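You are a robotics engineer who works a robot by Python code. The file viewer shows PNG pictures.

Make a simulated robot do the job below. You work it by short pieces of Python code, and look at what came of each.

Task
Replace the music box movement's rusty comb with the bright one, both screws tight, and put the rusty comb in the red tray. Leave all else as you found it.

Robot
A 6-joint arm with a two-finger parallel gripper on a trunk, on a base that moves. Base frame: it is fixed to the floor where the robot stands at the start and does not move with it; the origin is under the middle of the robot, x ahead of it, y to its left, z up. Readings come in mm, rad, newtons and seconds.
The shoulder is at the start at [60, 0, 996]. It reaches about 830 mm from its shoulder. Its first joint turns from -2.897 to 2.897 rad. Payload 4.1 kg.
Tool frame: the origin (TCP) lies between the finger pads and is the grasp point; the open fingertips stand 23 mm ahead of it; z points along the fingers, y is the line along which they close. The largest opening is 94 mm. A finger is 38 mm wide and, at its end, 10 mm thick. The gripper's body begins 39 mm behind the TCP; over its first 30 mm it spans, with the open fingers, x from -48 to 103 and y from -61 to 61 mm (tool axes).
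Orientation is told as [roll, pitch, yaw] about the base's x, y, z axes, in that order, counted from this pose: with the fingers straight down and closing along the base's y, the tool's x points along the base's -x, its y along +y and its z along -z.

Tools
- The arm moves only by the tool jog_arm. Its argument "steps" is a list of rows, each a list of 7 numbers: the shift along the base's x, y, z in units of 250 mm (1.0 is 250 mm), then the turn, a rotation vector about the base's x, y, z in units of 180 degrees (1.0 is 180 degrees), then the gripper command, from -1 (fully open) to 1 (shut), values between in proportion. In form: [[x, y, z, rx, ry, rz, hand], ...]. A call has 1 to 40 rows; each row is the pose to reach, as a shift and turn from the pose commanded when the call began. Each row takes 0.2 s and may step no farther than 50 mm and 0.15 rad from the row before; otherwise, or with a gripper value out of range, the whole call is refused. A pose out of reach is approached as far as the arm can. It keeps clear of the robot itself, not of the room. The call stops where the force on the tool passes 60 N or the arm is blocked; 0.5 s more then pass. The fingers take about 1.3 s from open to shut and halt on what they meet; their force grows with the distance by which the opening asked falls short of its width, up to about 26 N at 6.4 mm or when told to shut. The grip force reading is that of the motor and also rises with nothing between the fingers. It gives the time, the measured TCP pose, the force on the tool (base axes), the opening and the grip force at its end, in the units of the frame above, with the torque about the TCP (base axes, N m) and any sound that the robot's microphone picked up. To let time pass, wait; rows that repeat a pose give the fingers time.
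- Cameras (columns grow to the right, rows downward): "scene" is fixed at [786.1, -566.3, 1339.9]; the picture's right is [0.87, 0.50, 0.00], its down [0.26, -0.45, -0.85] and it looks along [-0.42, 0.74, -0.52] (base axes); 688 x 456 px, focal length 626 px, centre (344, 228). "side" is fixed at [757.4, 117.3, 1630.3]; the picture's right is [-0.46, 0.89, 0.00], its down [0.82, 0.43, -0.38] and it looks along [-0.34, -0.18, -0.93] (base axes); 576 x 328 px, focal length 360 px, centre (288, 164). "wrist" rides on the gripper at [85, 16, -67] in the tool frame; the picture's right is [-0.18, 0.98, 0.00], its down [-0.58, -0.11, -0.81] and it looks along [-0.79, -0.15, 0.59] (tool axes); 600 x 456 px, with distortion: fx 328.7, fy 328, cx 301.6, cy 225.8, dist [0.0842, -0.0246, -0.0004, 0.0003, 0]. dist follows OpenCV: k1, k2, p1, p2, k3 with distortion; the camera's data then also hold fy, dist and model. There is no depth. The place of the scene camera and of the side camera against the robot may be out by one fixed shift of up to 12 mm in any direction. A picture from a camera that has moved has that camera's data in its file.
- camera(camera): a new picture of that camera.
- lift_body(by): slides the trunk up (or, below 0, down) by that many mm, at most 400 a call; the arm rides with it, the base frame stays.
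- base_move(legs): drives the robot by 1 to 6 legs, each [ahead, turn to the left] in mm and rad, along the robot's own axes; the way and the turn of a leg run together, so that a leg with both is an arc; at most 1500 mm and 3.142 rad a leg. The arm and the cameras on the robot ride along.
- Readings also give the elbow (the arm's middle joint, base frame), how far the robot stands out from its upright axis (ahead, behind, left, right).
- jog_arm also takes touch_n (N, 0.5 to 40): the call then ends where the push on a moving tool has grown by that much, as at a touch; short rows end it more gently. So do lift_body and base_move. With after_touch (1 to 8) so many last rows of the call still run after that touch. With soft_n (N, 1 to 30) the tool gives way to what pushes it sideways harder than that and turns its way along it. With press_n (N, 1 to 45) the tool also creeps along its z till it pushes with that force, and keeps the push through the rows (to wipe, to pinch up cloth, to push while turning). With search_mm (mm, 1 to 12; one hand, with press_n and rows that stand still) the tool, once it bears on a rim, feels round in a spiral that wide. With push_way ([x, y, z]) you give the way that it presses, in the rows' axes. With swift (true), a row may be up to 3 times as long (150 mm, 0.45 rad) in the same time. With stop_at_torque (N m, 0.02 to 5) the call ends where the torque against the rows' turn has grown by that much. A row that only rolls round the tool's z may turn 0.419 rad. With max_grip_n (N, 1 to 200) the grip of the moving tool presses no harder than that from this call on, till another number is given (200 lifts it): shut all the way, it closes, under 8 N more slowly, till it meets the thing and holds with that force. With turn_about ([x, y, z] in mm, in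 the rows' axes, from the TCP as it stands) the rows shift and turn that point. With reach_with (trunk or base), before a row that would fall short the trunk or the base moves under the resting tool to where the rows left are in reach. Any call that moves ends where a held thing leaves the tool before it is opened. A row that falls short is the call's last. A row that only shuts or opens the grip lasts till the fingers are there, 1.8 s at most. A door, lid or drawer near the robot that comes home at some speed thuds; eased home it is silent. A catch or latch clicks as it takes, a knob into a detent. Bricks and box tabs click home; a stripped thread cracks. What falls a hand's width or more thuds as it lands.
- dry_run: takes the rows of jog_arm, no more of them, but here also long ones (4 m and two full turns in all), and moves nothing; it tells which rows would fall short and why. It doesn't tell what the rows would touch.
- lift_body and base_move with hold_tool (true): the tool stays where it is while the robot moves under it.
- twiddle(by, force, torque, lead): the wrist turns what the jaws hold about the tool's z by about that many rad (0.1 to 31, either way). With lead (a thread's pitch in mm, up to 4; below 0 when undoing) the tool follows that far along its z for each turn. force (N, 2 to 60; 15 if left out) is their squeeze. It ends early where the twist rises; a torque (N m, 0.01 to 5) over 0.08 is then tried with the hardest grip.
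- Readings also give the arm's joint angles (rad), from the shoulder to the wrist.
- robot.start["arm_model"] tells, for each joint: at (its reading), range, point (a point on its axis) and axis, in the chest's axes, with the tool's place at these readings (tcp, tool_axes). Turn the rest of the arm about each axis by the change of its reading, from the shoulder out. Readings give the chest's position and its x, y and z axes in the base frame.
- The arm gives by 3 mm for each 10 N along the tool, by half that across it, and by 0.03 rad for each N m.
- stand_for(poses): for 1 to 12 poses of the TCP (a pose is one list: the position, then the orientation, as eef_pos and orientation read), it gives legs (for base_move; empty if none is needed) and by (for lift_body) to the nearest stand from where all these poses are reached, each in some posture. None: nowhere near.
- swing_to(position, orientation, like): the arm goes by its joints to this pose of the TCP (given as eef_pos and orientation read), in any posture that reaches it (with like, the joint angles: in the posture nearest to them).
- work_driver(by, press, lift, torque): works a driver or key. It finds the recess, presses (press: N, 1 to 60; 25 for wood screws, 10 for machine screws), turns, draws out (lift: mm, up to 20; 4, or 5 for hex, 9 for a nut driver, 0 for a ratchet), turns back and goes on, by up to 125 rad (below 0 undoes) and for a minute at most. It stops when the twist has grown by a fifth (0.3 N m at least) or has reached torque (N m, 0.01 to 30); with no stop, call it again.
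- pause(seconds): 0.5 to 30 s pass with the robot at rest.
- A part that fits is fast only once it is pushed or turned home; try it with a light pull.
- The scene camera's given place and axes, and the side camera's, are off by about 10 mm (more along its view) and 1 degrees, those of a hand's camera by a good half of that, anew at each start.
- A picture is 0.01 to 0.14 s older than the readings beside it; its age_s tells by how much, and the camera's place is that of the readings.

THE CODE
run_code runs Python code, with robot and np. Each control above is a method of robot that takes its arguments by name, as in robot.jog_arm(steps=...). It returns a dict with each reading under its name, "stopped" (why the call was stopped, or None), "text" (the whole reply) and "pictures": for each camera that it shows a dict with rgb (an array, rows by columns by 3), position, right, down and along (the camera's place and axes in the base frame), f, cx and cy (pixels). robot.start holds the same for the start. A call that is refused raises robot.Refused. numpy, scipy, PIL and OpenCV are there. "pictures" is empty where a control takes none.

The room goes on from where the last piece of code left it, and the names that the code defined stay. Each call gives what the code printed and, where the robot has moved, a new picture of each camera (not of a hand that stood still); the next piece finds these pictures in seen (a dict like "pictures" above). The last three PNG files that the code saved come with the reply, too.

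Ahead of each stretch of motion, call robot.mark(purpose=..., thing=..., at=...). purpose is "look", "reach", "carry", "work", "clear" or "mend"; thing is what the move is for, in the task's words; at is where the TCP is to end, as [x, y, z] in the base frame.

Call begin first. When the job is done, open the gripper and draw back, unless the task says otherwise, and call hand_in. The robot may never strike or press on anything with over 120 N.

Request:
begin()

```text
The code runs in /workdir/runs/start0.
time_s: 0.0
eef_pos: [359.4, -226.9, 1080.1]
orientation: [0.001, -0.003, 0.0]
ft_force: [-0.5, 0.2, -0.6]
moment: [0.01, -0.02, 0.0]
grip_width: 94.1
finger_force: 0.0
joint angles: [0.634, 0.042, 0.0, 1.792, -0.005, 1.312, -0.632]
elbow: [95.5, -29.0, 1304.9]
trunk travel left (down, up): [-426.0, 164.0]
robot x, y, heading: [-1.2, 3.1, -0.002]
stands out: [412.0, 257.0, 275.0, 288.0]
chest position: [-7.3, -0.2, 996.9]
chest axes: [[1.0, 0.0007, 0.0077], [-0.0007, 1.0, 0.0], [-0.0077, 0.0, 1.0]]
at 0 s; pictures: scene, wrist, side
```

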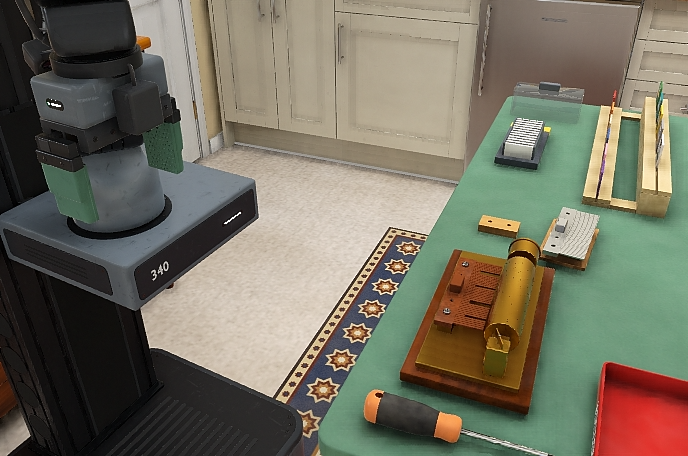

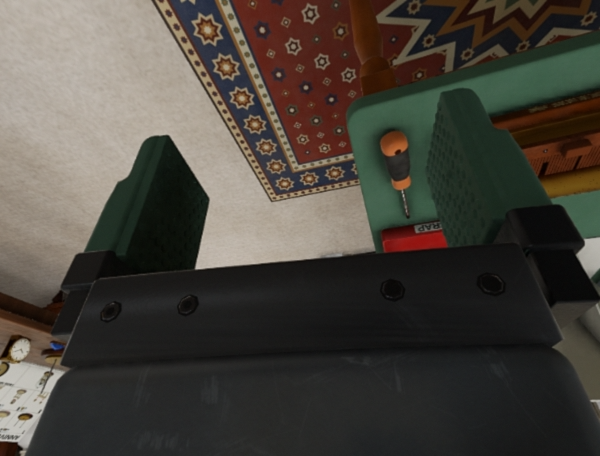

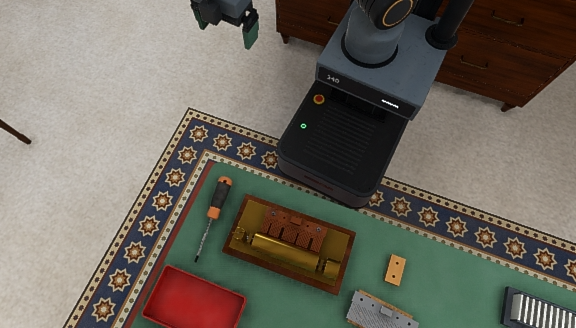

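```python
from PIL import Image
import cv2
S=robot.start
print(S.keys())
for k,v in S.items():
    if k not in('pictures','text'): print(k,v)
P=S['pictures']
for k,v in P.items():
    print(k,{a:b for a,b in v.items() if a!='rgb'})
def crop(p,box,s,name):
    im=Image.fromarray(p['rgb'].astype(np.uint8)).crop(box)
    im=im.resize((int(im.width*s),int(im.height*s)),Image.LANCZOS); im.save(name)
crop(P['scene'],(380,190,640,456),4,'a.png')
crop(P['side'],(130,160,450,328),4,'b.png')
crop(P['wrist'],(340,60,600,280),4,'c.png')
```

```text
dict_keys(['stopped', 'text', 'time_s', 'eef_pos', 'orientation', 'ft_force', 'moment', 'grip_width', 'finger_force', 'joint angles', 'elbow', 'trunk travel left (down, up)', 'robot x, y, heading', 'stands out', 'chest position', 'chest axes', 'pictures', 'arm_model'])
stopped None
time_s 0.0
eef_pos [359.4, -226.9, 1080.1]
orientation [0.001, -0.003, 0.0]
ft_force [-0.5, 0.2, -0.6]
moment [0.01, -0.02, 0.0]
grip_width 94.1
finger_force 0.0
joint angles [0.634, 0.042, 0.0, 1.792, -0.005, 1.312, -0.632]
elbow [95.5, -29.0, 1304.9]
trunk travel left (down, up) [-426.0, 164.0]
robot x, y, heading [-1.2, 3.1, -0.002]
stands out [412.0, 257.0, 275.0, 288.0]
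chest position [-7.3, -0.2, 996.9]
chest axes [[1.0, 0.0007, 0.0077], [-0.0007, 1.0, 0.0], [-0.0077, 0.0, 1.0]]
arm_model {'at': [0.63338, 0.04224, 0.0, 1.79176, -0.00436, 1.31266, -0.63233], 'range': [[-2.86234, 2.86234], [-1.46608, 2.05949], [0.0, 0.0], [0.03491, 2.56563], [-2.86234, 2.86234], [-2.00713, 2.00713], [-3.00197, 3.00197]], 'point': [[66.5, 0.0, -162.8], [67.7, 0.0, -1.9], [71.6, -2.3, 91.6], [109.9, -29.2, 308.1], [201.4, -96.4, 314.3], [379.2, -227.3, 253.4], [378.2, -227.3, 183.4]], 'axis': [[-0.0077, 0.0, -1.0], [0.5919, 0.806, -0.0046], [0.0, 0.0, 0.0], [0.5919, 0.806, -0.0046], [0.7762, -0.5715, -0.2662], [0.5909, 0.8067, -0.0088], [-0.0144, -0.0004, -0.9999]], 'slides': [False, False, False, False, False, False, False], 'tcp': [376.7, -227.4, 76.4], 'tool_axes': [[-0.9999, 0.0, 0.0144], [0.0, 1.0, -0.0004], [-0.0144, -0.0004, -0.9999]]}
scene {'position': array([ 786.1, -566.3, 1339.9]), 'right': array([0.868 , 0.4966, 0.    ]), 'down': array([ 0.2584, -0.4516, -0.854 ]), 'along': array([-0.4241,  0.7412, -0.5203]), 'f': 626.4, 'cx': 344.0, 'cy': 228.0, 'age_s': 0.039}
wrist {'position': array([ 276.5, -210.4, 1146.9]), 'right': array([ 1.835e-01,  9.830e-01, -6.000e-04]), 'down': array([ 0.5799, -0.1078,  0.8075]), 'along': array([ 0.7938, -0.1485, -0.5899]), 'f': 328.7, 'cx': 301.6, 'cy': 225.8, 'fy': 328.0, 'dist': array([ 0.0842, -0.0246, -0.0004,  0.0003,  0.    ]), 'model': 'radial', 'age_s': 0.045}
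side {'position': array([ 757.4,  117.3, 1630.3]), 'right': array([-0.4649,  0.8854,  0.    ]), 'down': array([ 0.8194,  0.4302, -0.3788]), 'along': array([-0.3354, -0.1761, -0.9255]), 'f': 360.2, 'cx': 288.0, 'cy': 164.0, 'age_s': 0.084}
at 0 s; pictures: a.png, b.png, c.png
```

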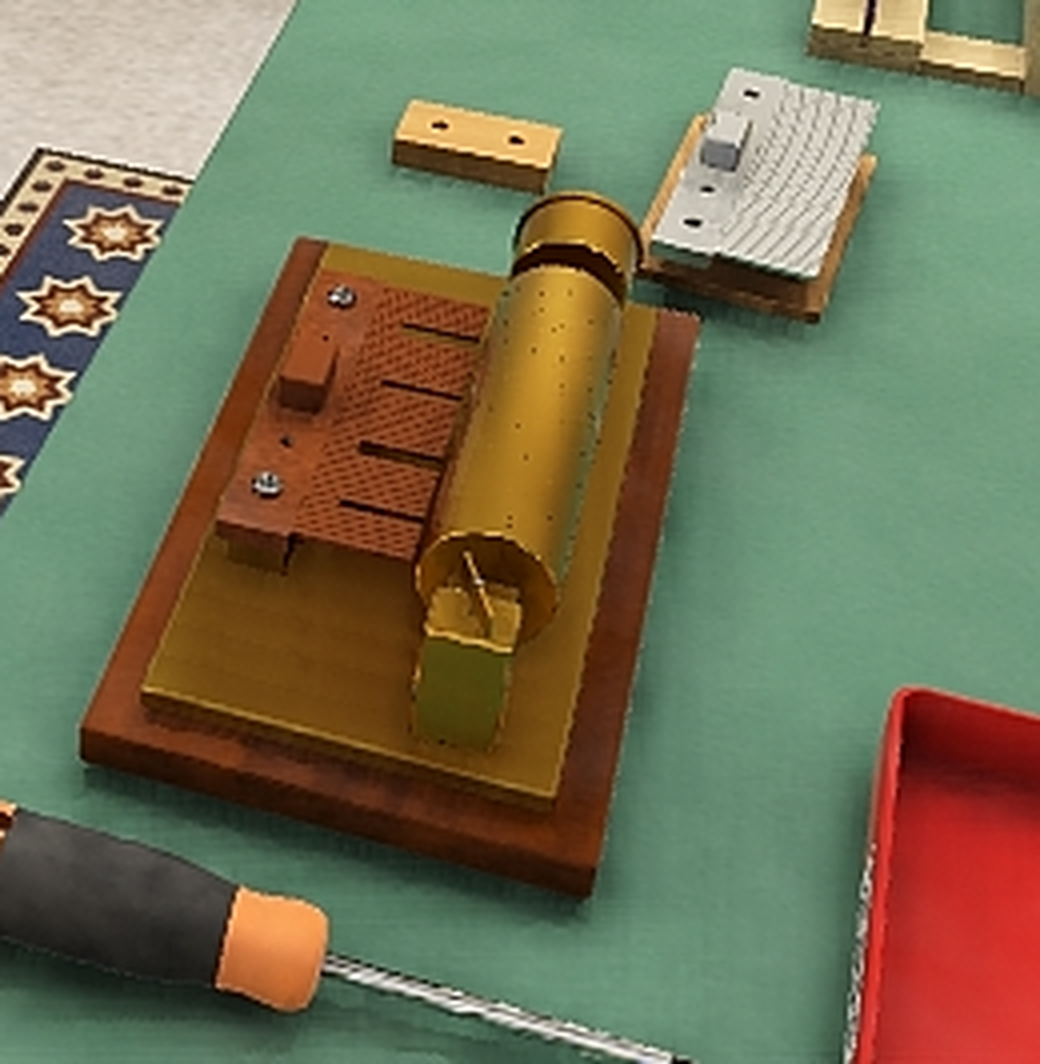

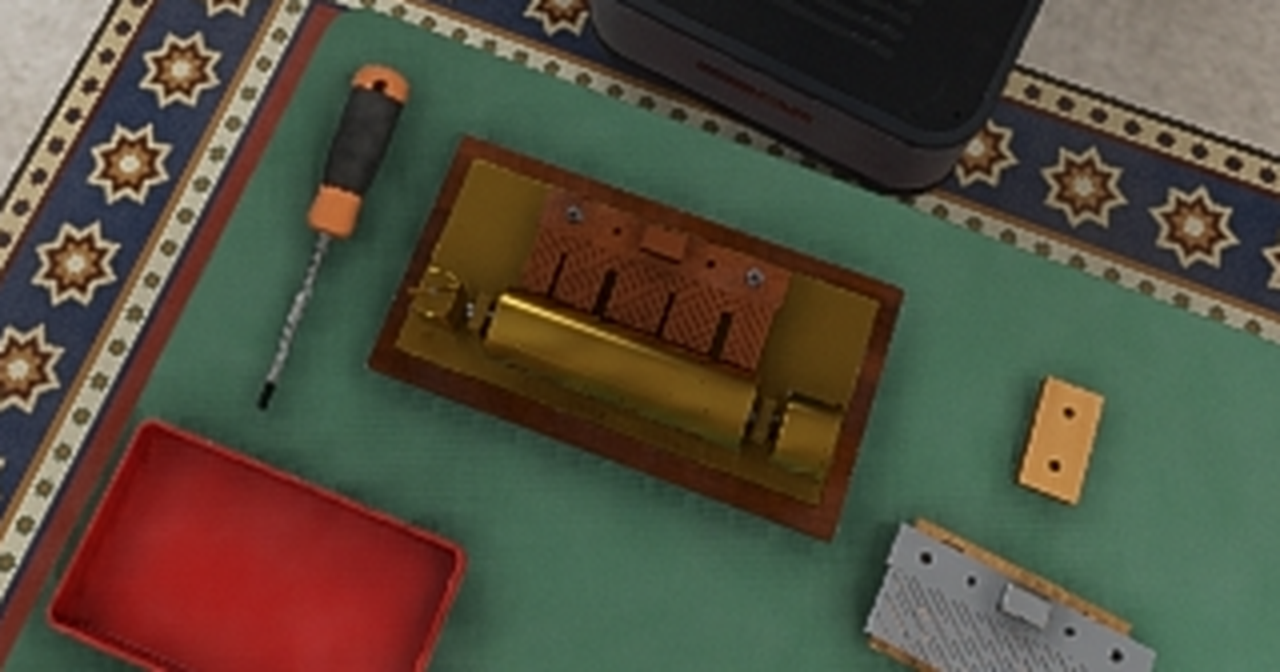

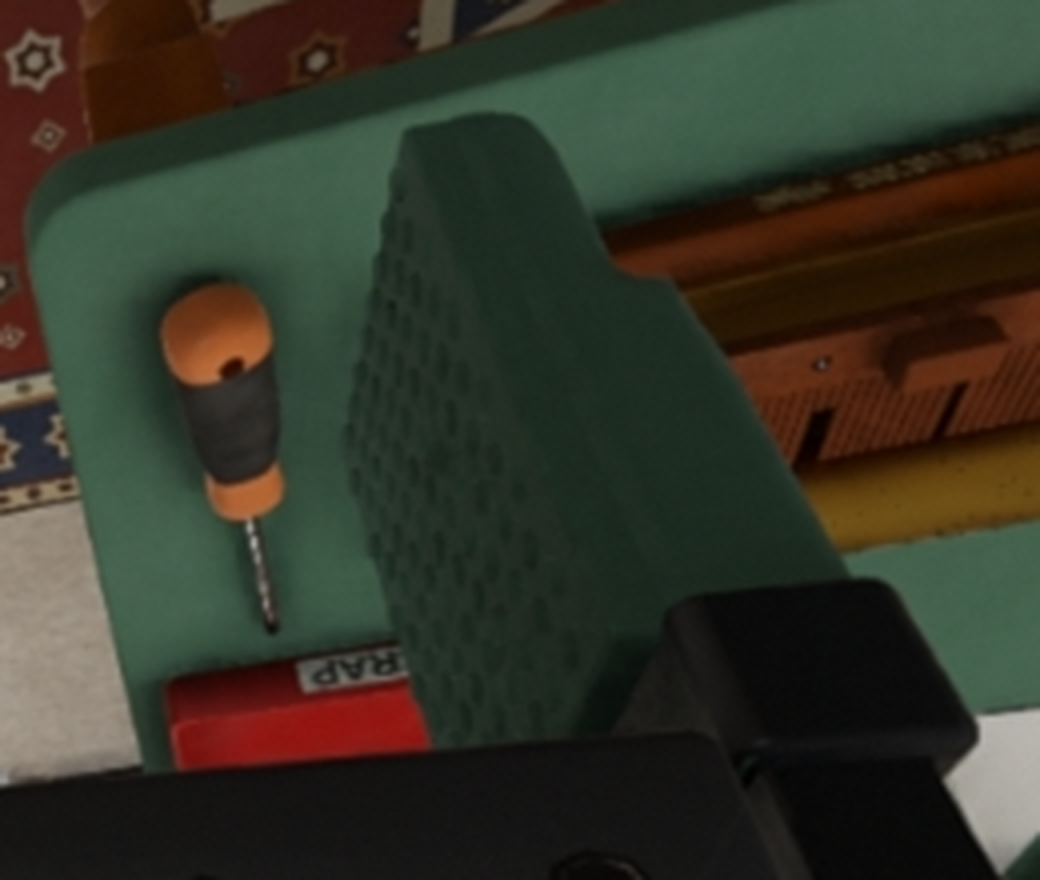

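```python
from scipy.spatial.transform import Rotation as Rot
np.set_printoptions(precision=2,suppress=True,linewidth=160)
def ray(p,u,v):
    if 'dist' in p:
        K=np.array([[p['f'],0,p['cx']],[0,p['fy'],p['cy']],[0,0,1]])
        x,y=cv2.undistortPoints(np.array([[[u,v]]],float),K,np.array(p['dist']))[0,0]
    else:
        x,y=(u-p['cx'])/p['f'],(v-p['cy'])/p['f']
    d=x*np.array(p['right'])+y*np.array(p['down'])+np.array(p['along'])
    return np.array(p['position'],float),d/np.linalg.norm(d)
def proj(p,X):
    X=np.atleast_2d(X)-p['position']
    c=np.c_[X@p['right'],X@p['down'],X@p['along']]
    if 'dist' in p:
        K=np.array([[p['f'],0,p['cx']],[0,p['fy'],p['cy']],[0,0,1]])
        return cv2.projectPoints(c,np.zeros(3),np.zeros(3),K,np.array(p['dist']))[0][:,0]
    return np.c_[p['cx']+p['f']*c[:,0]/c[:,2],p['cy']+p['f']*c[:,1]/c[:,2]]
def tri(*obs):
    A=np.zeros((3,3));b=np.zeros(3);R=[]
    for p,u,v in obs:
        o,d=ray(p,u,v);M=np.eye(3)-np.outer(d,d);A+=M;b+=M@o;R.append((o,M))
    X=np.linalg.solve(A,b)
    return X,np.array([np.linalg.norm(M@(X-o)) for o,M in R])
def onz(p,u,v,z):
    o,d=ray(p,u,v);return o+d*(z-o[2])/d[2]
sc,sd,wr=P['scene'],P['side'],P['wrist']
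A=lambda x,y:(sc,380+x/4,190+y/4)
B=lambda x,y:(sd,130+x/4,160+y/4)
C=lambda x,y:(wr,340+x/4,60+y/4)
pts={'screwR':(A(266,484),B(574,214)),'screwL':(A(341,296),B(755,277)),
'pinR':(A(286,441),B(617,232),C(823,363)),
'hole1':(A(440,125),B(1069,412)),'hole2':(A(516,140),B(1054,465)),
'bh R':(A(693,222),B(926,558)),'bpin R':(A(708,189),B(971,581)),'bh L':(A(751,93),B(1117,656)),
'base nearR':(A(80,728),B(465,137)),'base farR':(A(594,866),B(369,366)),'base nearL':(A(297,238),B(904,291)),'base farL':(A(699,316),B(832,541)),
'shaft0':(A(325,963),B(326,236),C(250,518)),'tip':(A(695,1063),B(263,408),C(272,632)),
'tray':(A(900,688),B(464,550))}
for k,o in pts.items(): print(k,*tri(*o), tri(*o[:2])[0])
```

```text
screwR [600.6   -1.02 870.57] [1.79 1.79] [600.6   -1.02 870.57]
screwL [586.26 100.3  872.33] [1.64 1.64] [586.26 100.3  872.33]
pinR [593.29  23.07 853.97] [12.23  1.25 11.57] [597.72  23.81 868.48]
hole1 [564.98 279.39 838.46] [0.75 0.75] [564.98 279.39 838.46]
hole2 [594.32 282.14 838.98] [0.87 0.87] [594.32 282.14 838.98]
bh R [670.05 238.97 850.1 ] [1.78 1.78] [670.05 238.97 850.1 ]
bpin R [669.49 263.25 850.64] [1.7 1.7] [669.49 263.25 850.64]
bh L [667.65 340.1  852.06] [1.26 1.26] [667.65 340.1  852.06]
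base nearR [581.75 -84.35 833.46] [1.38 1.38] [581.75 -84.35 833.46]
base farR [720.29 -64.72 835.11] [3.13 3.13] [720.29 -64.72 835.11]
base nearL [546.22 175.41 838.62] [0.47 0.47] [546.22 175.41 838.62]
base farL [684.31 194.27 841.26] [2.11 2.11] [684.31 194.27 841.26]
shaft0 [ 666.23 -126.53  818.83] [8.94 2.48 7.6 ] [ 669.28 -125.41  829.41]
tip [ 759.35 -107.73  809.07] [12.33  4.51 12.04] [ 762.11 -106.29  825.75]
tray [777.5   29.38 847.98] [3.59 3.59] [777.5   29.38 847.98]
at 0 s; pictures: none, as the robot has not moved
```

```python
def avg(cam,n=6):
    ps=[robot.camera(camera=cam)['pictures'][cam] for i in range(n)]
    p=dict(ps[-1]);p['rgb']=np.mean([q['rgb'].astype(float) for q in ps],0);return p
V={}
V['sc0']=avg('scene');V['sd0']=avg('side');V['w0']=avg('wrist')
from PIL import ImageDraw
def grid(p,box,s,name,step=10,gam=1.0,marks=None):
    a=255*(np.clip(p['rgb'],0,255)/255.)**gam
    im=Image.fromarray(a.astype(np.uint8)).crop(box)
    im=im.resize((int(im.width*s),int(im.height*s)),Image.BICUBIC)
    d=ImageDraw.Draw(im)
    for u in range((box[0]//step+1)*step,box[2],step):
        x=(u-box[0]+.5)*s;d.line([(x,0),(x,8)],fill='yellow');d.text((x+2,8),str(u),fill='yellow')
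    for v in range((box[1]//step+1)*step,box[3],step):
        y=(v-box[1]+.5)*s;d.line([(0,y),(8,y)],fill='yellow');d.text((10,y-5),str(v),fill='yellow')
    if marks is not None:
        for u,v in marks:
            x=(u-box[0]+.5)*s;y=(v-box[1]+.5)*s
            d.line([(x-4,y),(x+4,y)],fill='cyan');d.line([(x,y-4),(x,y+4)],fill='cyan')
    im.save(name)
grid(V['sc0'],(0,0,230,240),4,'a.png',20,0.7)
grid(V['sd0'],(170,0,290,70),8,'b.png',10,0.7)
grid(V['sc0'],(300,360,580,456),4,'c.png',20)
print(robot.camera(camera='wrist')['text'])
```

```text
taken
at 0 s; pictures: a.png, b.png, c.png
```

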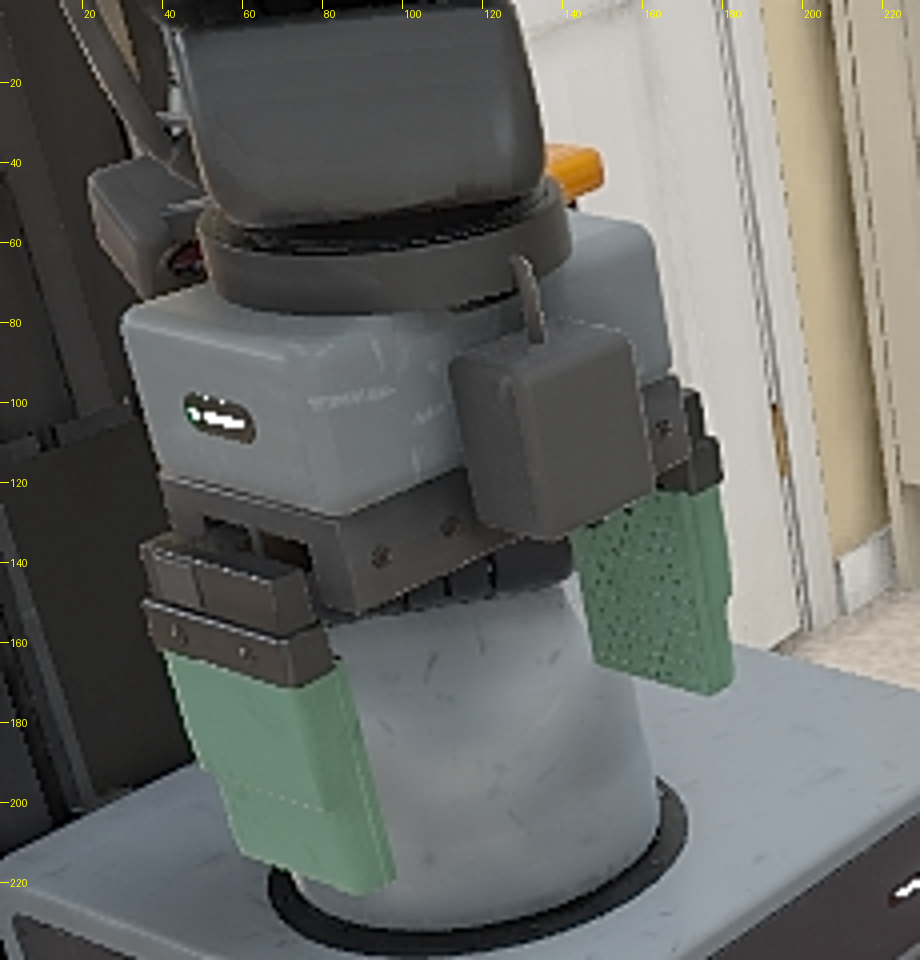

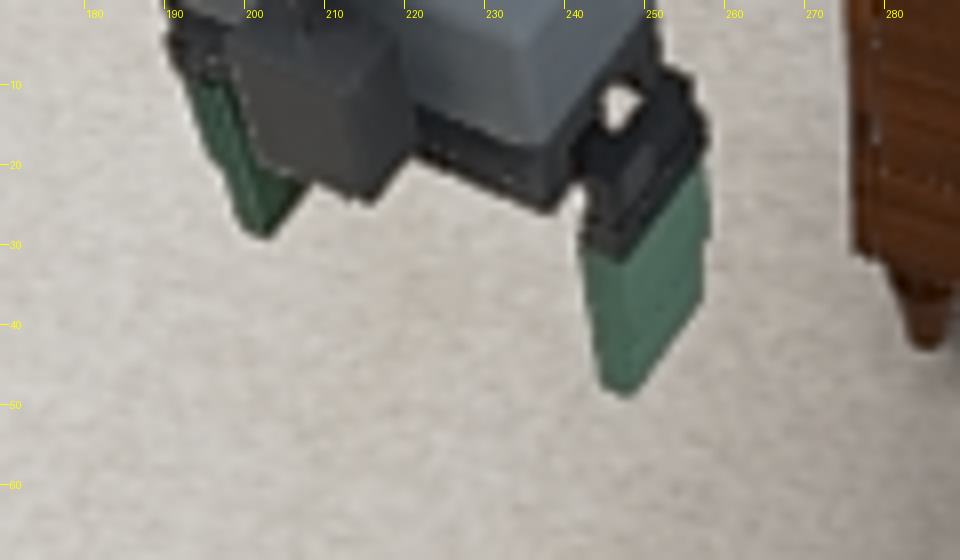

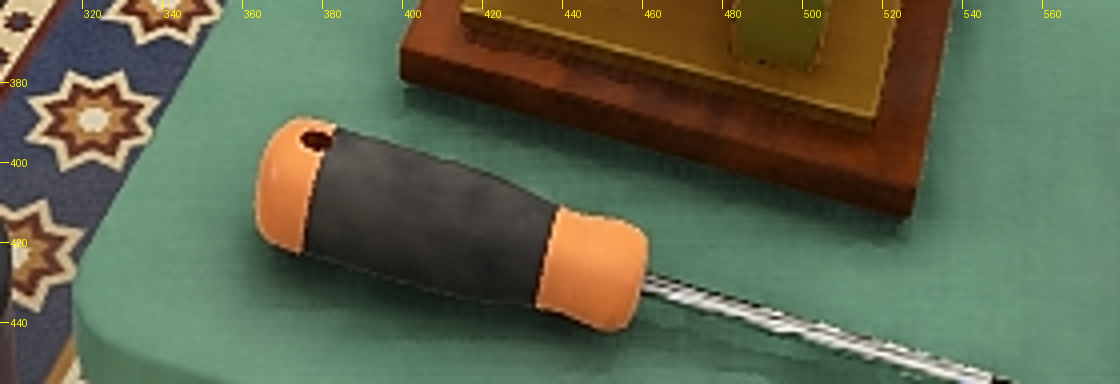

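```python
R0=np.diag([-1.,1,-1])
def toolR(o): return Rot.from_euler('xyz',o).as_matrix()@R0
def oriof(R): return Rot.from_matrix(R@R0).as_euler('xyz')
def T(r): return toolR(r['orientation']),np.array(r['eef_pos'],float)
Rt,pt=T(S)
fc=np.array([[sx*19,sy*y,23] for sy in(-1,1) for y in(47,57) for sx in(-1,1)],float)
W=fc@Rt.T+pt
for k in('sc0','sd0','w0'): print(k,np.c_[fc,proj(V[k],W)])
grid(V['sc0'],(20,110,200,240),6,'a.png',10,0.7,proj(V['sc0'],W))
grid(V['sd0'],(170,0,290,70),8,'b.png',10,0.7,proj(V['sd0'],W))
grid(V['w0'],(0,0,600,300),2.5,'c.png',20,0.6,proj(V['w0'],W))
print(Rt.T@(wr['position']-pt), Rt.T@np.c_[wr['right'],wr['down'],wr['along']])
```

```text
sc0 [[-19.   -47.    23.   100.55 232.8 ]
 [ 19.   -47.    23.    70.31 221.65]
 [-19.   -57.    23.    91.27 238.22]
 [ 19.   -57.    23.    60.89 226.75]
 [-19.    47.    23.   176.73 188.31]
 [ 19.    47.    23.   147.89 179.56]
 [-19.    57.    23.   183.81 184.17]
 [ 19.    57.    23.   155.13 175.63]]
sd0 [[-19.   -47.    23.   203.62  34.26]
 [ 19.   -47.    23.   213.69  21.37]
 [-19.   -57.    23.   199.44  32.45]
 [ 19.   -57.    23.   209.57  19.62]
 [-19.    47.    23.   243.87  51.73]
 [ 19.    47.    23.   253.46  38.22]
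 [-19.    57.    23.   248.27  53.63]
 [ 19.    57.    23.   257.8   40.06]]
w0 [[-19.   -47.    23.   200.79 210.73]
 [ 19.   -47.    23.   151.73 141.06]
 [-19.   -57.    23.   178.95 213.28]
 [ 19.   -57.    23.   124.1  144.88]
 [-19.    47.    23.   427.19 183.16]
 [ 19.    47.    23.   443.64  94.49]
 [-19.    57.    23.   455.07 179.63]
 [ 19.    57.    23.   481.04  87.78]]
[ 82.7   16.57 -67.03] [[-0.18 -0.58 -0.79]
 [ 0.98 -0.11 -0.15]
 [ 0.   -0.81  0.59]]
at 0 s; pictures: a.png, b.png, c.png
```

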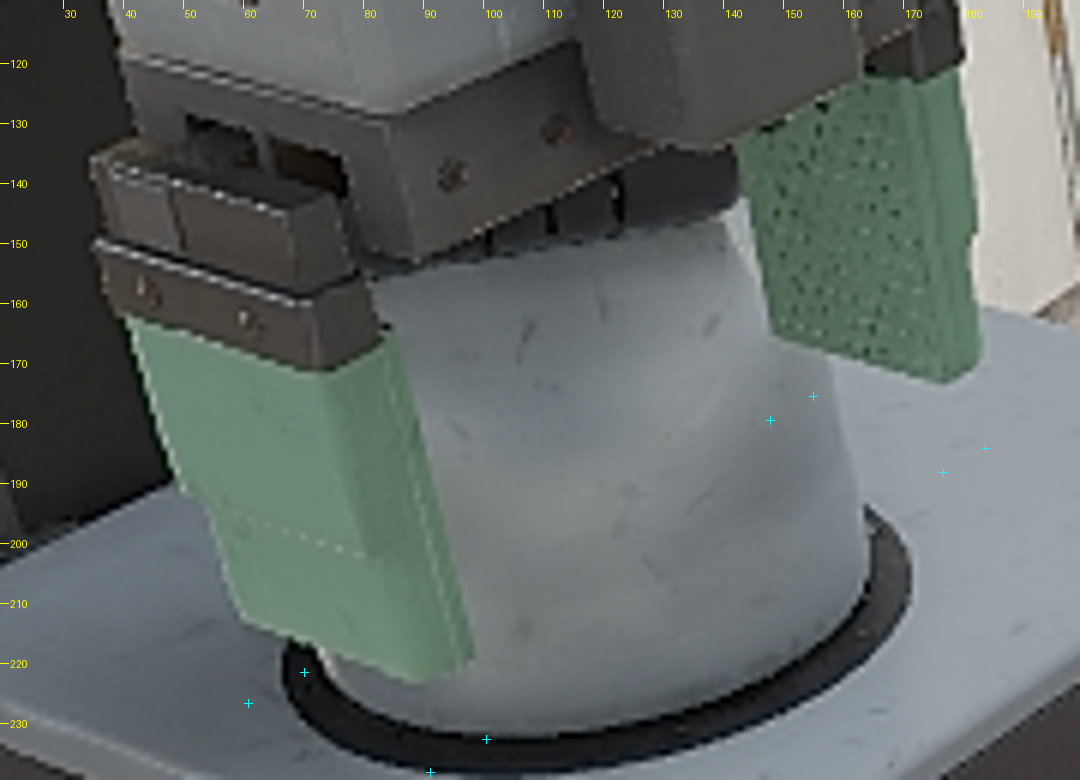

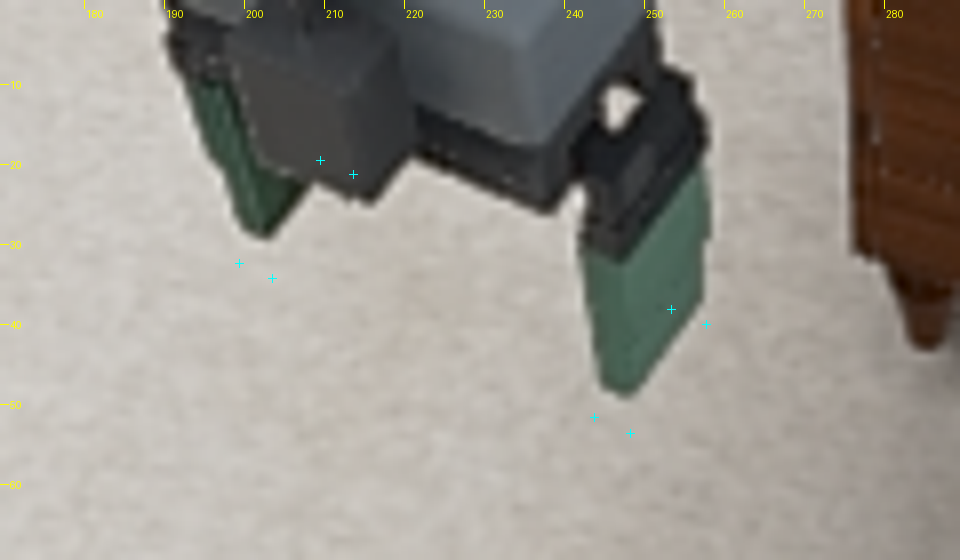

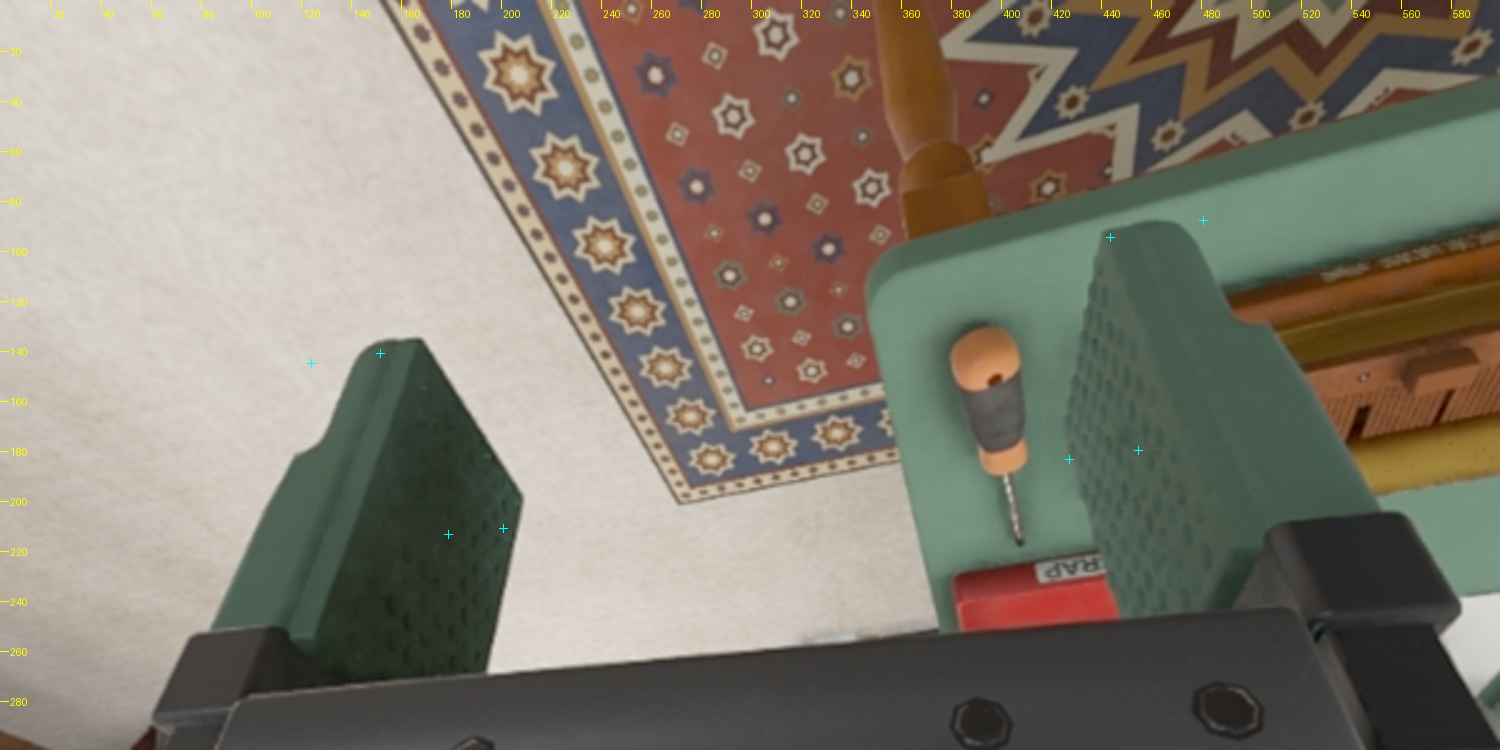

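```python
def cen(p,u,v,r=3,dark=False,ch=None,it=6):
    g=p['rgb'].astype(float); g=g.mean(2) if ch is None else g[...,ch]
    if dark:g=-g
    for i in range(it):
        n=int(r*2*4+1);xs=np.linspace(-r,r,n);X,Y=np.meshgrid(xs,xs)
        w=cv2.remap(g.astype(np.float32),(X+u).astype(np.float32),(Y+v).astype(np.float32),cv2.INTER_LINEAR)
        m=X**2+Y**2<=r*r
        t=(w[m].max()+np.percentile(w[m],20))/2
        w=np.clip(w-t,0,None)*m
        u+=(w*X).sum()/w.sum();v+=(w*Y).sum()/w.sum()
    return u,v
ws=[(207,29),(226,67),(241,97),(254,124),(265,147),(275,166),(284,183)]
ds=[(199,133),(187,155),(175,177),(162,201),(149,226),(134,253),(119,280),(103,310),(223,142),(247,150),(271,159),(402,207),(430,217),(458,227),(486,237),(515,248),(545,259)]
ss=[(407,247),(398,266),(386,286),(372,309),(358,333),(341,360),(323,389)]
for nm,L in(('w0',ws),('sd0',ds),('sc0',ss)):
    L[:]=[cen(V[nm],*q,r=3,ch=2) for q in L]
    for q in L: print(nm,np.array(q),onz(V[nm],*q,5))
grid(V['sd0'],(60,90,576,328),3,'a.png',20,0.7,ds)
grid(V['sc0'],(270,190,640,456),4,'b.png',20,0.8,ss)
```

```text
w0 [207.11  29.58] [ 714.86 -599.08    5.  ]
w0 [225.79  66.95] [ 837.19 -585.45    5.  ]
w0 [241.43  97.99] [ 959.21 -571.44    5.  ]
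w0 [254.53 124.08] [1080.09 -557.76    5.  ]
w0 [265.73 146.83] [1202.58 -544.86    5.  ]
w0 [275.73 166.18] [1322.57 -530.07    5.  ]
w0 [284.32 183.4 ] [1443.53 -516.71    5.  ]
sd0 [198.42 133.26] [ 230.23 -670.64    5.  ]
sd0 [186.69 154.51] [ 355.76 -657.53    5.  ]
sd0 [174.63 176.86] [ 480.79 -643.25    5.  ]
sd0 [161.79 200.49] [ 606.51 -629.27    5.  ]
sd0 [148.5  225.44] [ 731.82 -614.21    5.  ]
sd0 [134.17 251.71] [ 857.51 -600.5     5.  ]
sd0 [119.11 279.6 ] [ 983.34 -586.16    5.  ]
sd0 [103.09 309.06] [1109.05 -572.26    5.  ]
sd0 [221.94 141.67] [ 215.14 -540.64    5.  ]
sd0 [245.78 150.44] [ 201.35 -410.77    5.  ]
sd0 [270.42 159.38] [ 186.79 -279.64    5.  ]
sd0 [400.46 206.28] [113.31 370.04   5.  ]
sd0 [428.11 216.28] [ 98.82 499.79   5.  ]
sd0 [456.44 226.44] [ 83.86 629.77   5.  ]
sd0 [485.12 236.75] [ 69.13 758.55   5.  ]
sd0 [514.61 247.55] [ 55.22 888.31   5.  ]
sd0 [544.84 258.45] [  40.49 1018.16    5.  ]
sc0 [408.26 247.8 ] [ -11.2  1330.97    5.  ]
sc0 [397.16 266.15] [   5.42 1196.65    5.  ]
sc0 [385.23 286.14] [  22.48 1063.39    5.  ]
sc0 [371.86 308.24] [ 39.04 929.17   5.  ]
sc0 [357.27 332.49] [ 55.75 796.04   5.  ]
sc0 [341.19 359.29] [ 72.47 663.65   5.  ]
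sc0 [322.74 389.36] [ 88.26 530.08   5.  ]
at 0 s; pictures: a.png, b.png
```

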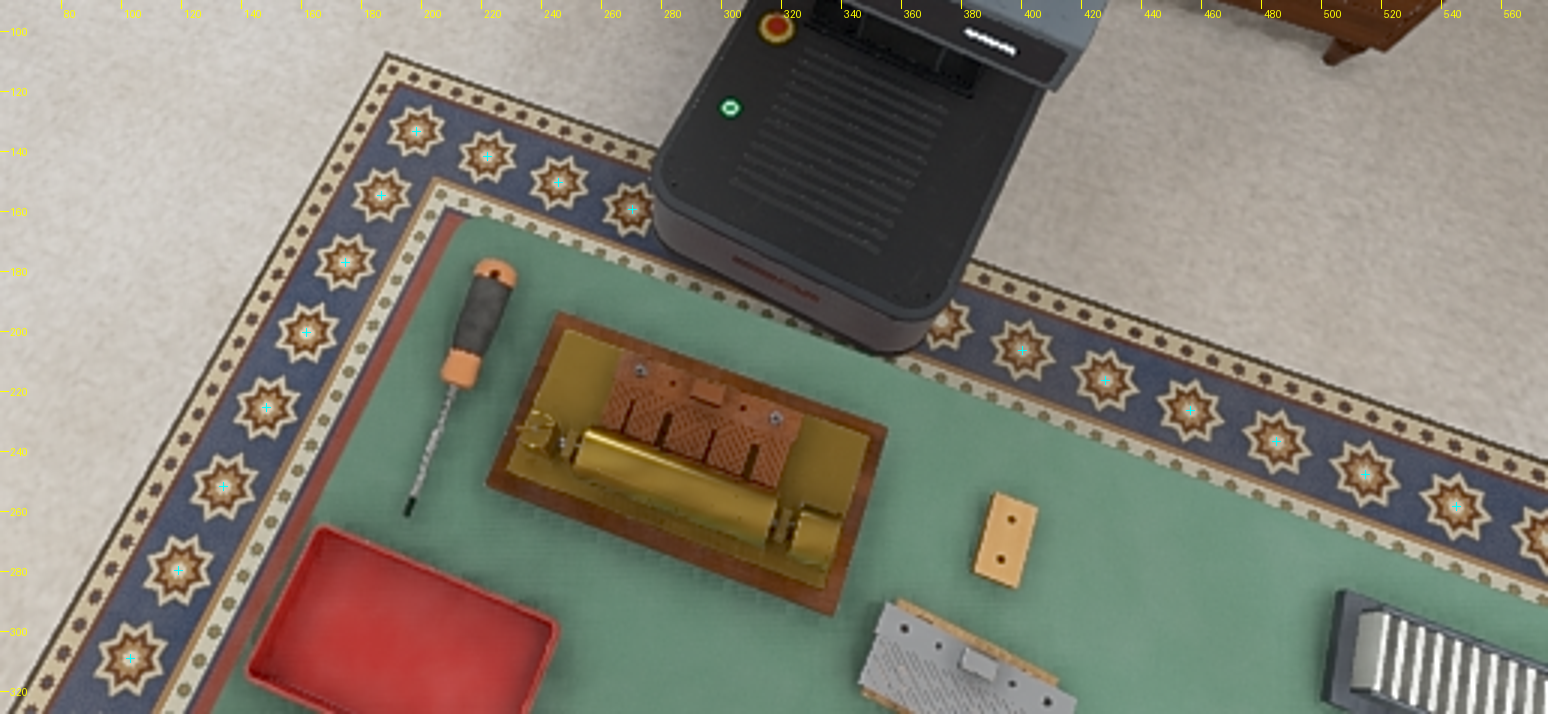

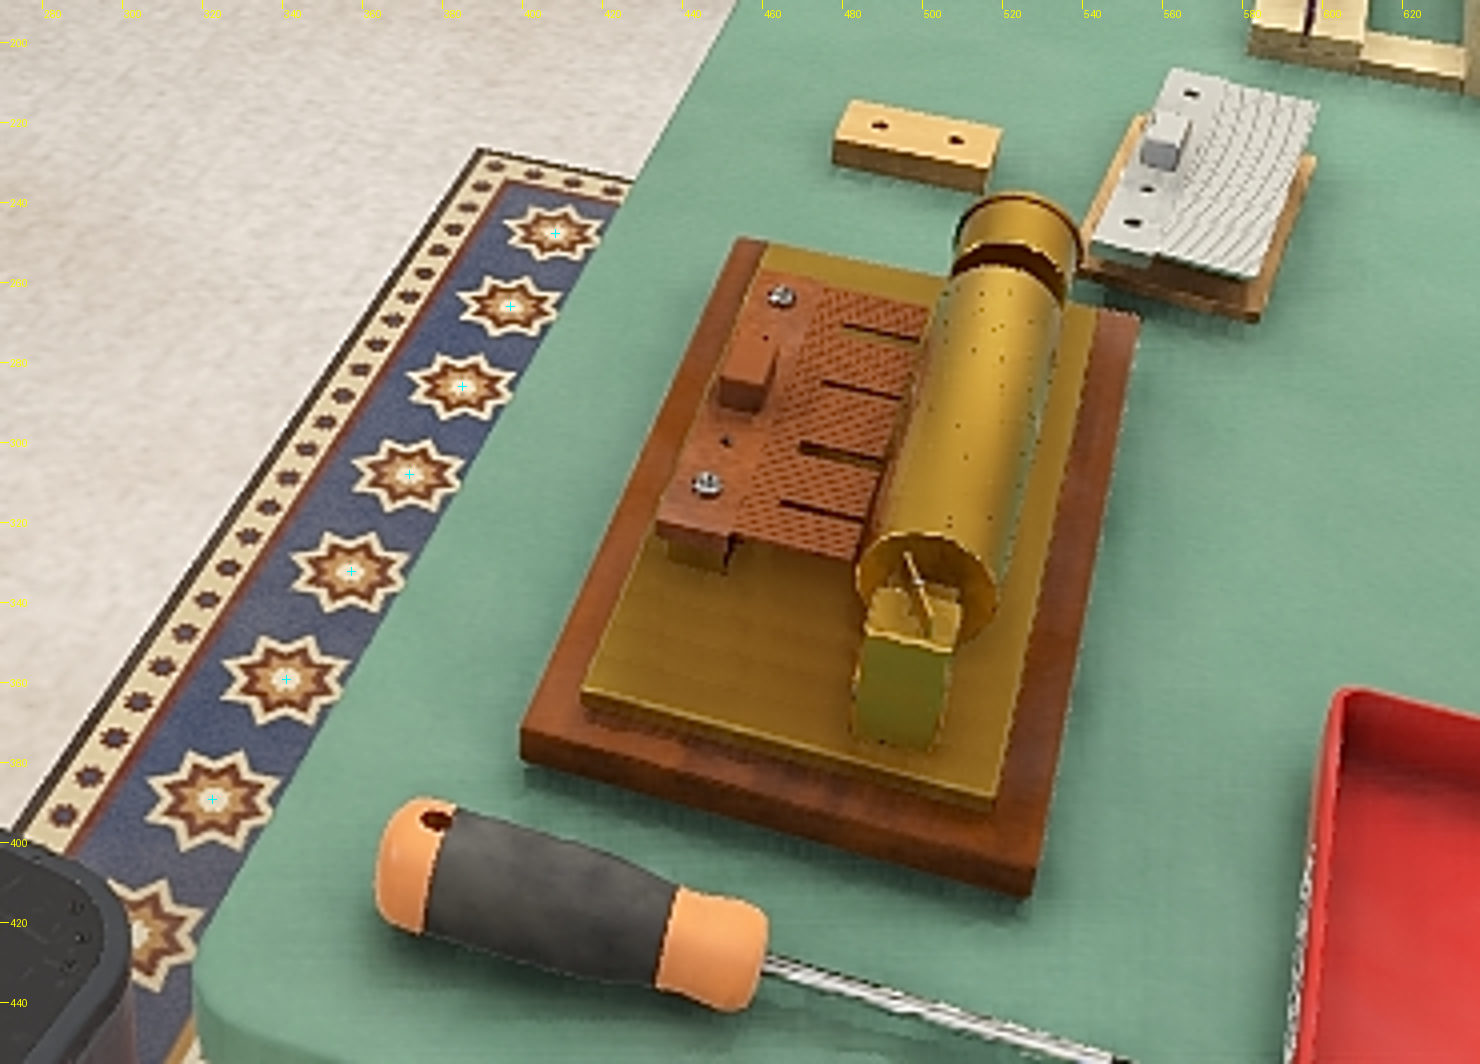

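```python
from scipy.optimize import least_squares
V['w0']['T']=T(S)
HE_R=Rt.T@np.c_[wr['right'],wr['down'],wr['along']]; u_,s_,vt_=np.linalg.svd(HE_R);HE_R=u_@vt_
HE_p=Rt.T@(wr['position']-pt)
cal=np.zeros(18)
def cam(name,c=None):
    c=cal if c is None else c
    p=V[name] if isinstance(name,str) else name
    q=dict(p)
    if 'dist' in p:
        R,t=p['T'];M=R@HE_R@Rot.from_rotvec(c[15:18]*1e-3).as_matrix();q['position']=t+R@(HE_p+c[12:15])
    else:
        b,i=(sc,0) if p['f']>500 else (sd,6)
        M=np.c_[b['right'],b['down'],b['along']]@Rot.from_rotvec(c[i+3:i+6]*1e-3).as_matrix();q['position']=b['position']+c[i:i+3]
    q['right'],q['down'],q['along']=M.T
    return q
OBS={} # name -> list of (view,u,v,sigma)
def ob(n,v,u,w,s=0.6): OBS.setdefault(n,{})[v]=(u,w,s)
for k,o in pts.items():
    for (p,u,v) in o:
        if k=='tip' and p is sc: continue
        ob(k,'sc0' if p is sc else 'sd0' if p is sd else 'w0',u-.5,v-.5,2.0 if k in('shaft0','tray') else 0.6)
del OBS['shaft0']['w0']
ob('hh','sc0',378.4,394.3,1);ob('hh','sd0',224.3,181,1);ob('hh','w0',397.6,151.3,1)
ZP={}
for i in range(4):
    ob(f'r{i}','w0',*ws[i],.3);ob(f'r{i}','sd0',*ds[4+i],.3);ZP[f'r{i}']=(3,3)
for i in range(5):
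    ob(f'n{i}','sd0',*ds[12+i],.3);ob(f'n{i}','sc0',*ss[6-i],.3);ZP[f'n{i}']=(3,3)
KN=[] # known world points: view,X,u,v,sigma
for v,x,u,w,s in[('sc0',(-19,-47,23),98.5,219.5,1.5),('sc0',(19,-57,23),59.5,213,1.5),('sc0',(-19,47,23),176.5,173.5,1.5),('sc0',(19,47,23),148,165,1.5),
 ('sd0',(-19,-47,23),203.3,29.7,1),('sd0',(-19,57,23),248.5,49.5,1),('sd0',(19,57,23),257.6,36.8,1),
 ('w0',(-19,-47,23),208.6,198.5,4),('w0',(19,-47,23),167.5,134.5,4),('w0',(19,47,23),440.5,91.5,4),('w0',(-19,47,23),425,171,4)]:
    KN.append((v,Rt@np.array(x)+pt,u,w,s))
EQZ=[('screwR','screwL'),('hole1','hole2'),('bh R','bh L'),('base nearR','base farL'),('base nearR','base nearL'),('base nearR','base farR')]
X={}
def BA(verbose=True):
    global cal
    names=[n for n in OBS if len(OBS[n])>1]
    x0=np.r_[cal,np.concatenate([tri(*[(cam(v),u,w) for v,(u,w,s) in OBS[n].items()])[0] for n in names])]
    views=sorted({v for n in names for v in OBS[n]}|{k[0] for k in KN})
    idx={v:[i for i,n in enumerate(names) if v in OBS[n]] for v in views}
    uv={v:np.array([OBS[names[i]][v] for i in idx[v]]+[k[2:] for k in KN if k[0]==v]) for v in views}
    kn={v:np.array([k[1] for k in KN if k[0]==v]).reshape(-1,3) for v in views}
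    def f(x,rep=False):
        c=x[:18];Q=x[18:].reshape(-1,3);r=[c/np.array([12,12,12,15,15,15]*2+[4,4,4,10,10,10])]
        for v in views:
            e=proj(cam(v,c),np.r_[Q[idx[v]],kn[v]])-uv[v][:,:2];r.append((e/uv[v][:,2:]).ravel())
            if rep:
                nn=[names[i] for i in idx[v]]+['K']*len(kn[v])
                print(v,'rms %.2f'%np.sqrt((e**2).mean()),[(n,np.round(a,1).tolist()) for n,a,s in zip(nn,e,uv[v][:,2]) if np.abs(a).max()>1.8*s])
        r.append([(Q[names.index(n)][2]-z)/s for n,(z,s) in ZP.items() if n in names])
        r.append([(Q[names.index(a)][2]-Q[names.index(b)][2])/.3 for a,b in EQZ if a in names and b in names])
        return np.concatenate(r)
    s=least_squares(f,x0,loss='soft_l1',f_scale=2)
    cal=s.x[:18];cov=np.linalg.inv(s.jac.T@s.jac);sg=np.sqrt(np.diag(cov))
    for i,n in enumerate(names):X[n]=s.x[18+3*i:21+3*i]
    if verbose:
        f(s.x,True);print('cal',cal,'\nsig',sg[:18])
        for i,n in enumerate(names):
            if n not in ZP and not n.startswith('_'):print(n,X[n],sg[18+3*i:21+3*i])
BA()
grid(V['sd0'],(180,150,270,270),9,'a.png',10,0.8)
grid(V['w0'],(340,80,450,240),7,'b.png',10,0.7)
```

```text
sc0 rms 0.28 []
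sd0 rms 0.18 []
w0 rms 1.04 []
cal [ -6.08   2.01 -15.08  -7.05   0.73   9.42   4.91  -2.59  -8.28   1.58   6.09  -3.67   4.76  -1.54  -7.59 -10.89   6.13  -2.68] 
sig [4.12 3.81 2.8  3.82 6.11 5.5  4.96 4.93 4.93 5.7  5.29 5.85 1.26 1.11 1.32 5.27 5.72 5.36]
screwR [597.39  -3.02 851.01] [2.61 2.35 2.3 ]
screwL [582.81  99.75 851.  ] [2.93 2.89 2.3 ]
pinR [594.23  21.98 848.37] [2.62 2.31 2.25]
hole1 [560.21 283.52 812.78] [3.84 3.77 2.69]
hole2 [589.89 286.55 812.79] [3.91 3.82 2.69]
bh R [666.96 242.25 824.39] [3.91 3.73 3.  ]
bpin R [666.39 267.12 824.57] [4.01 3.96 3.13]
bh L [664.37 346.47 824.38] [4.39 4.35 3.01]
base nearR [578.17 -87.32 815.78] [2.47 1.93 2.45]
base farR [717.85 -67.32 815.76] [3.03 2.58 2.47]
base nearL [541.62 176.46 815.76] [3.28 3.31 2.45]
base farL [681.41 196.72 815.81] [3.75 3.69 2.47]
shaft0 [ 666.35 -128.38  811.33] [3.32 4.15 5.23]
tip [ 763.88 -110.33  803.39] [3.56 2.87 2.77]
tray [775.87  28.24 826.19] [3.93 4.9  5.14]
hh [ 578.76 -142.45  830.89] [2.33 1.91 2.12]
at 0 s; pictures: a.png, b.png
```

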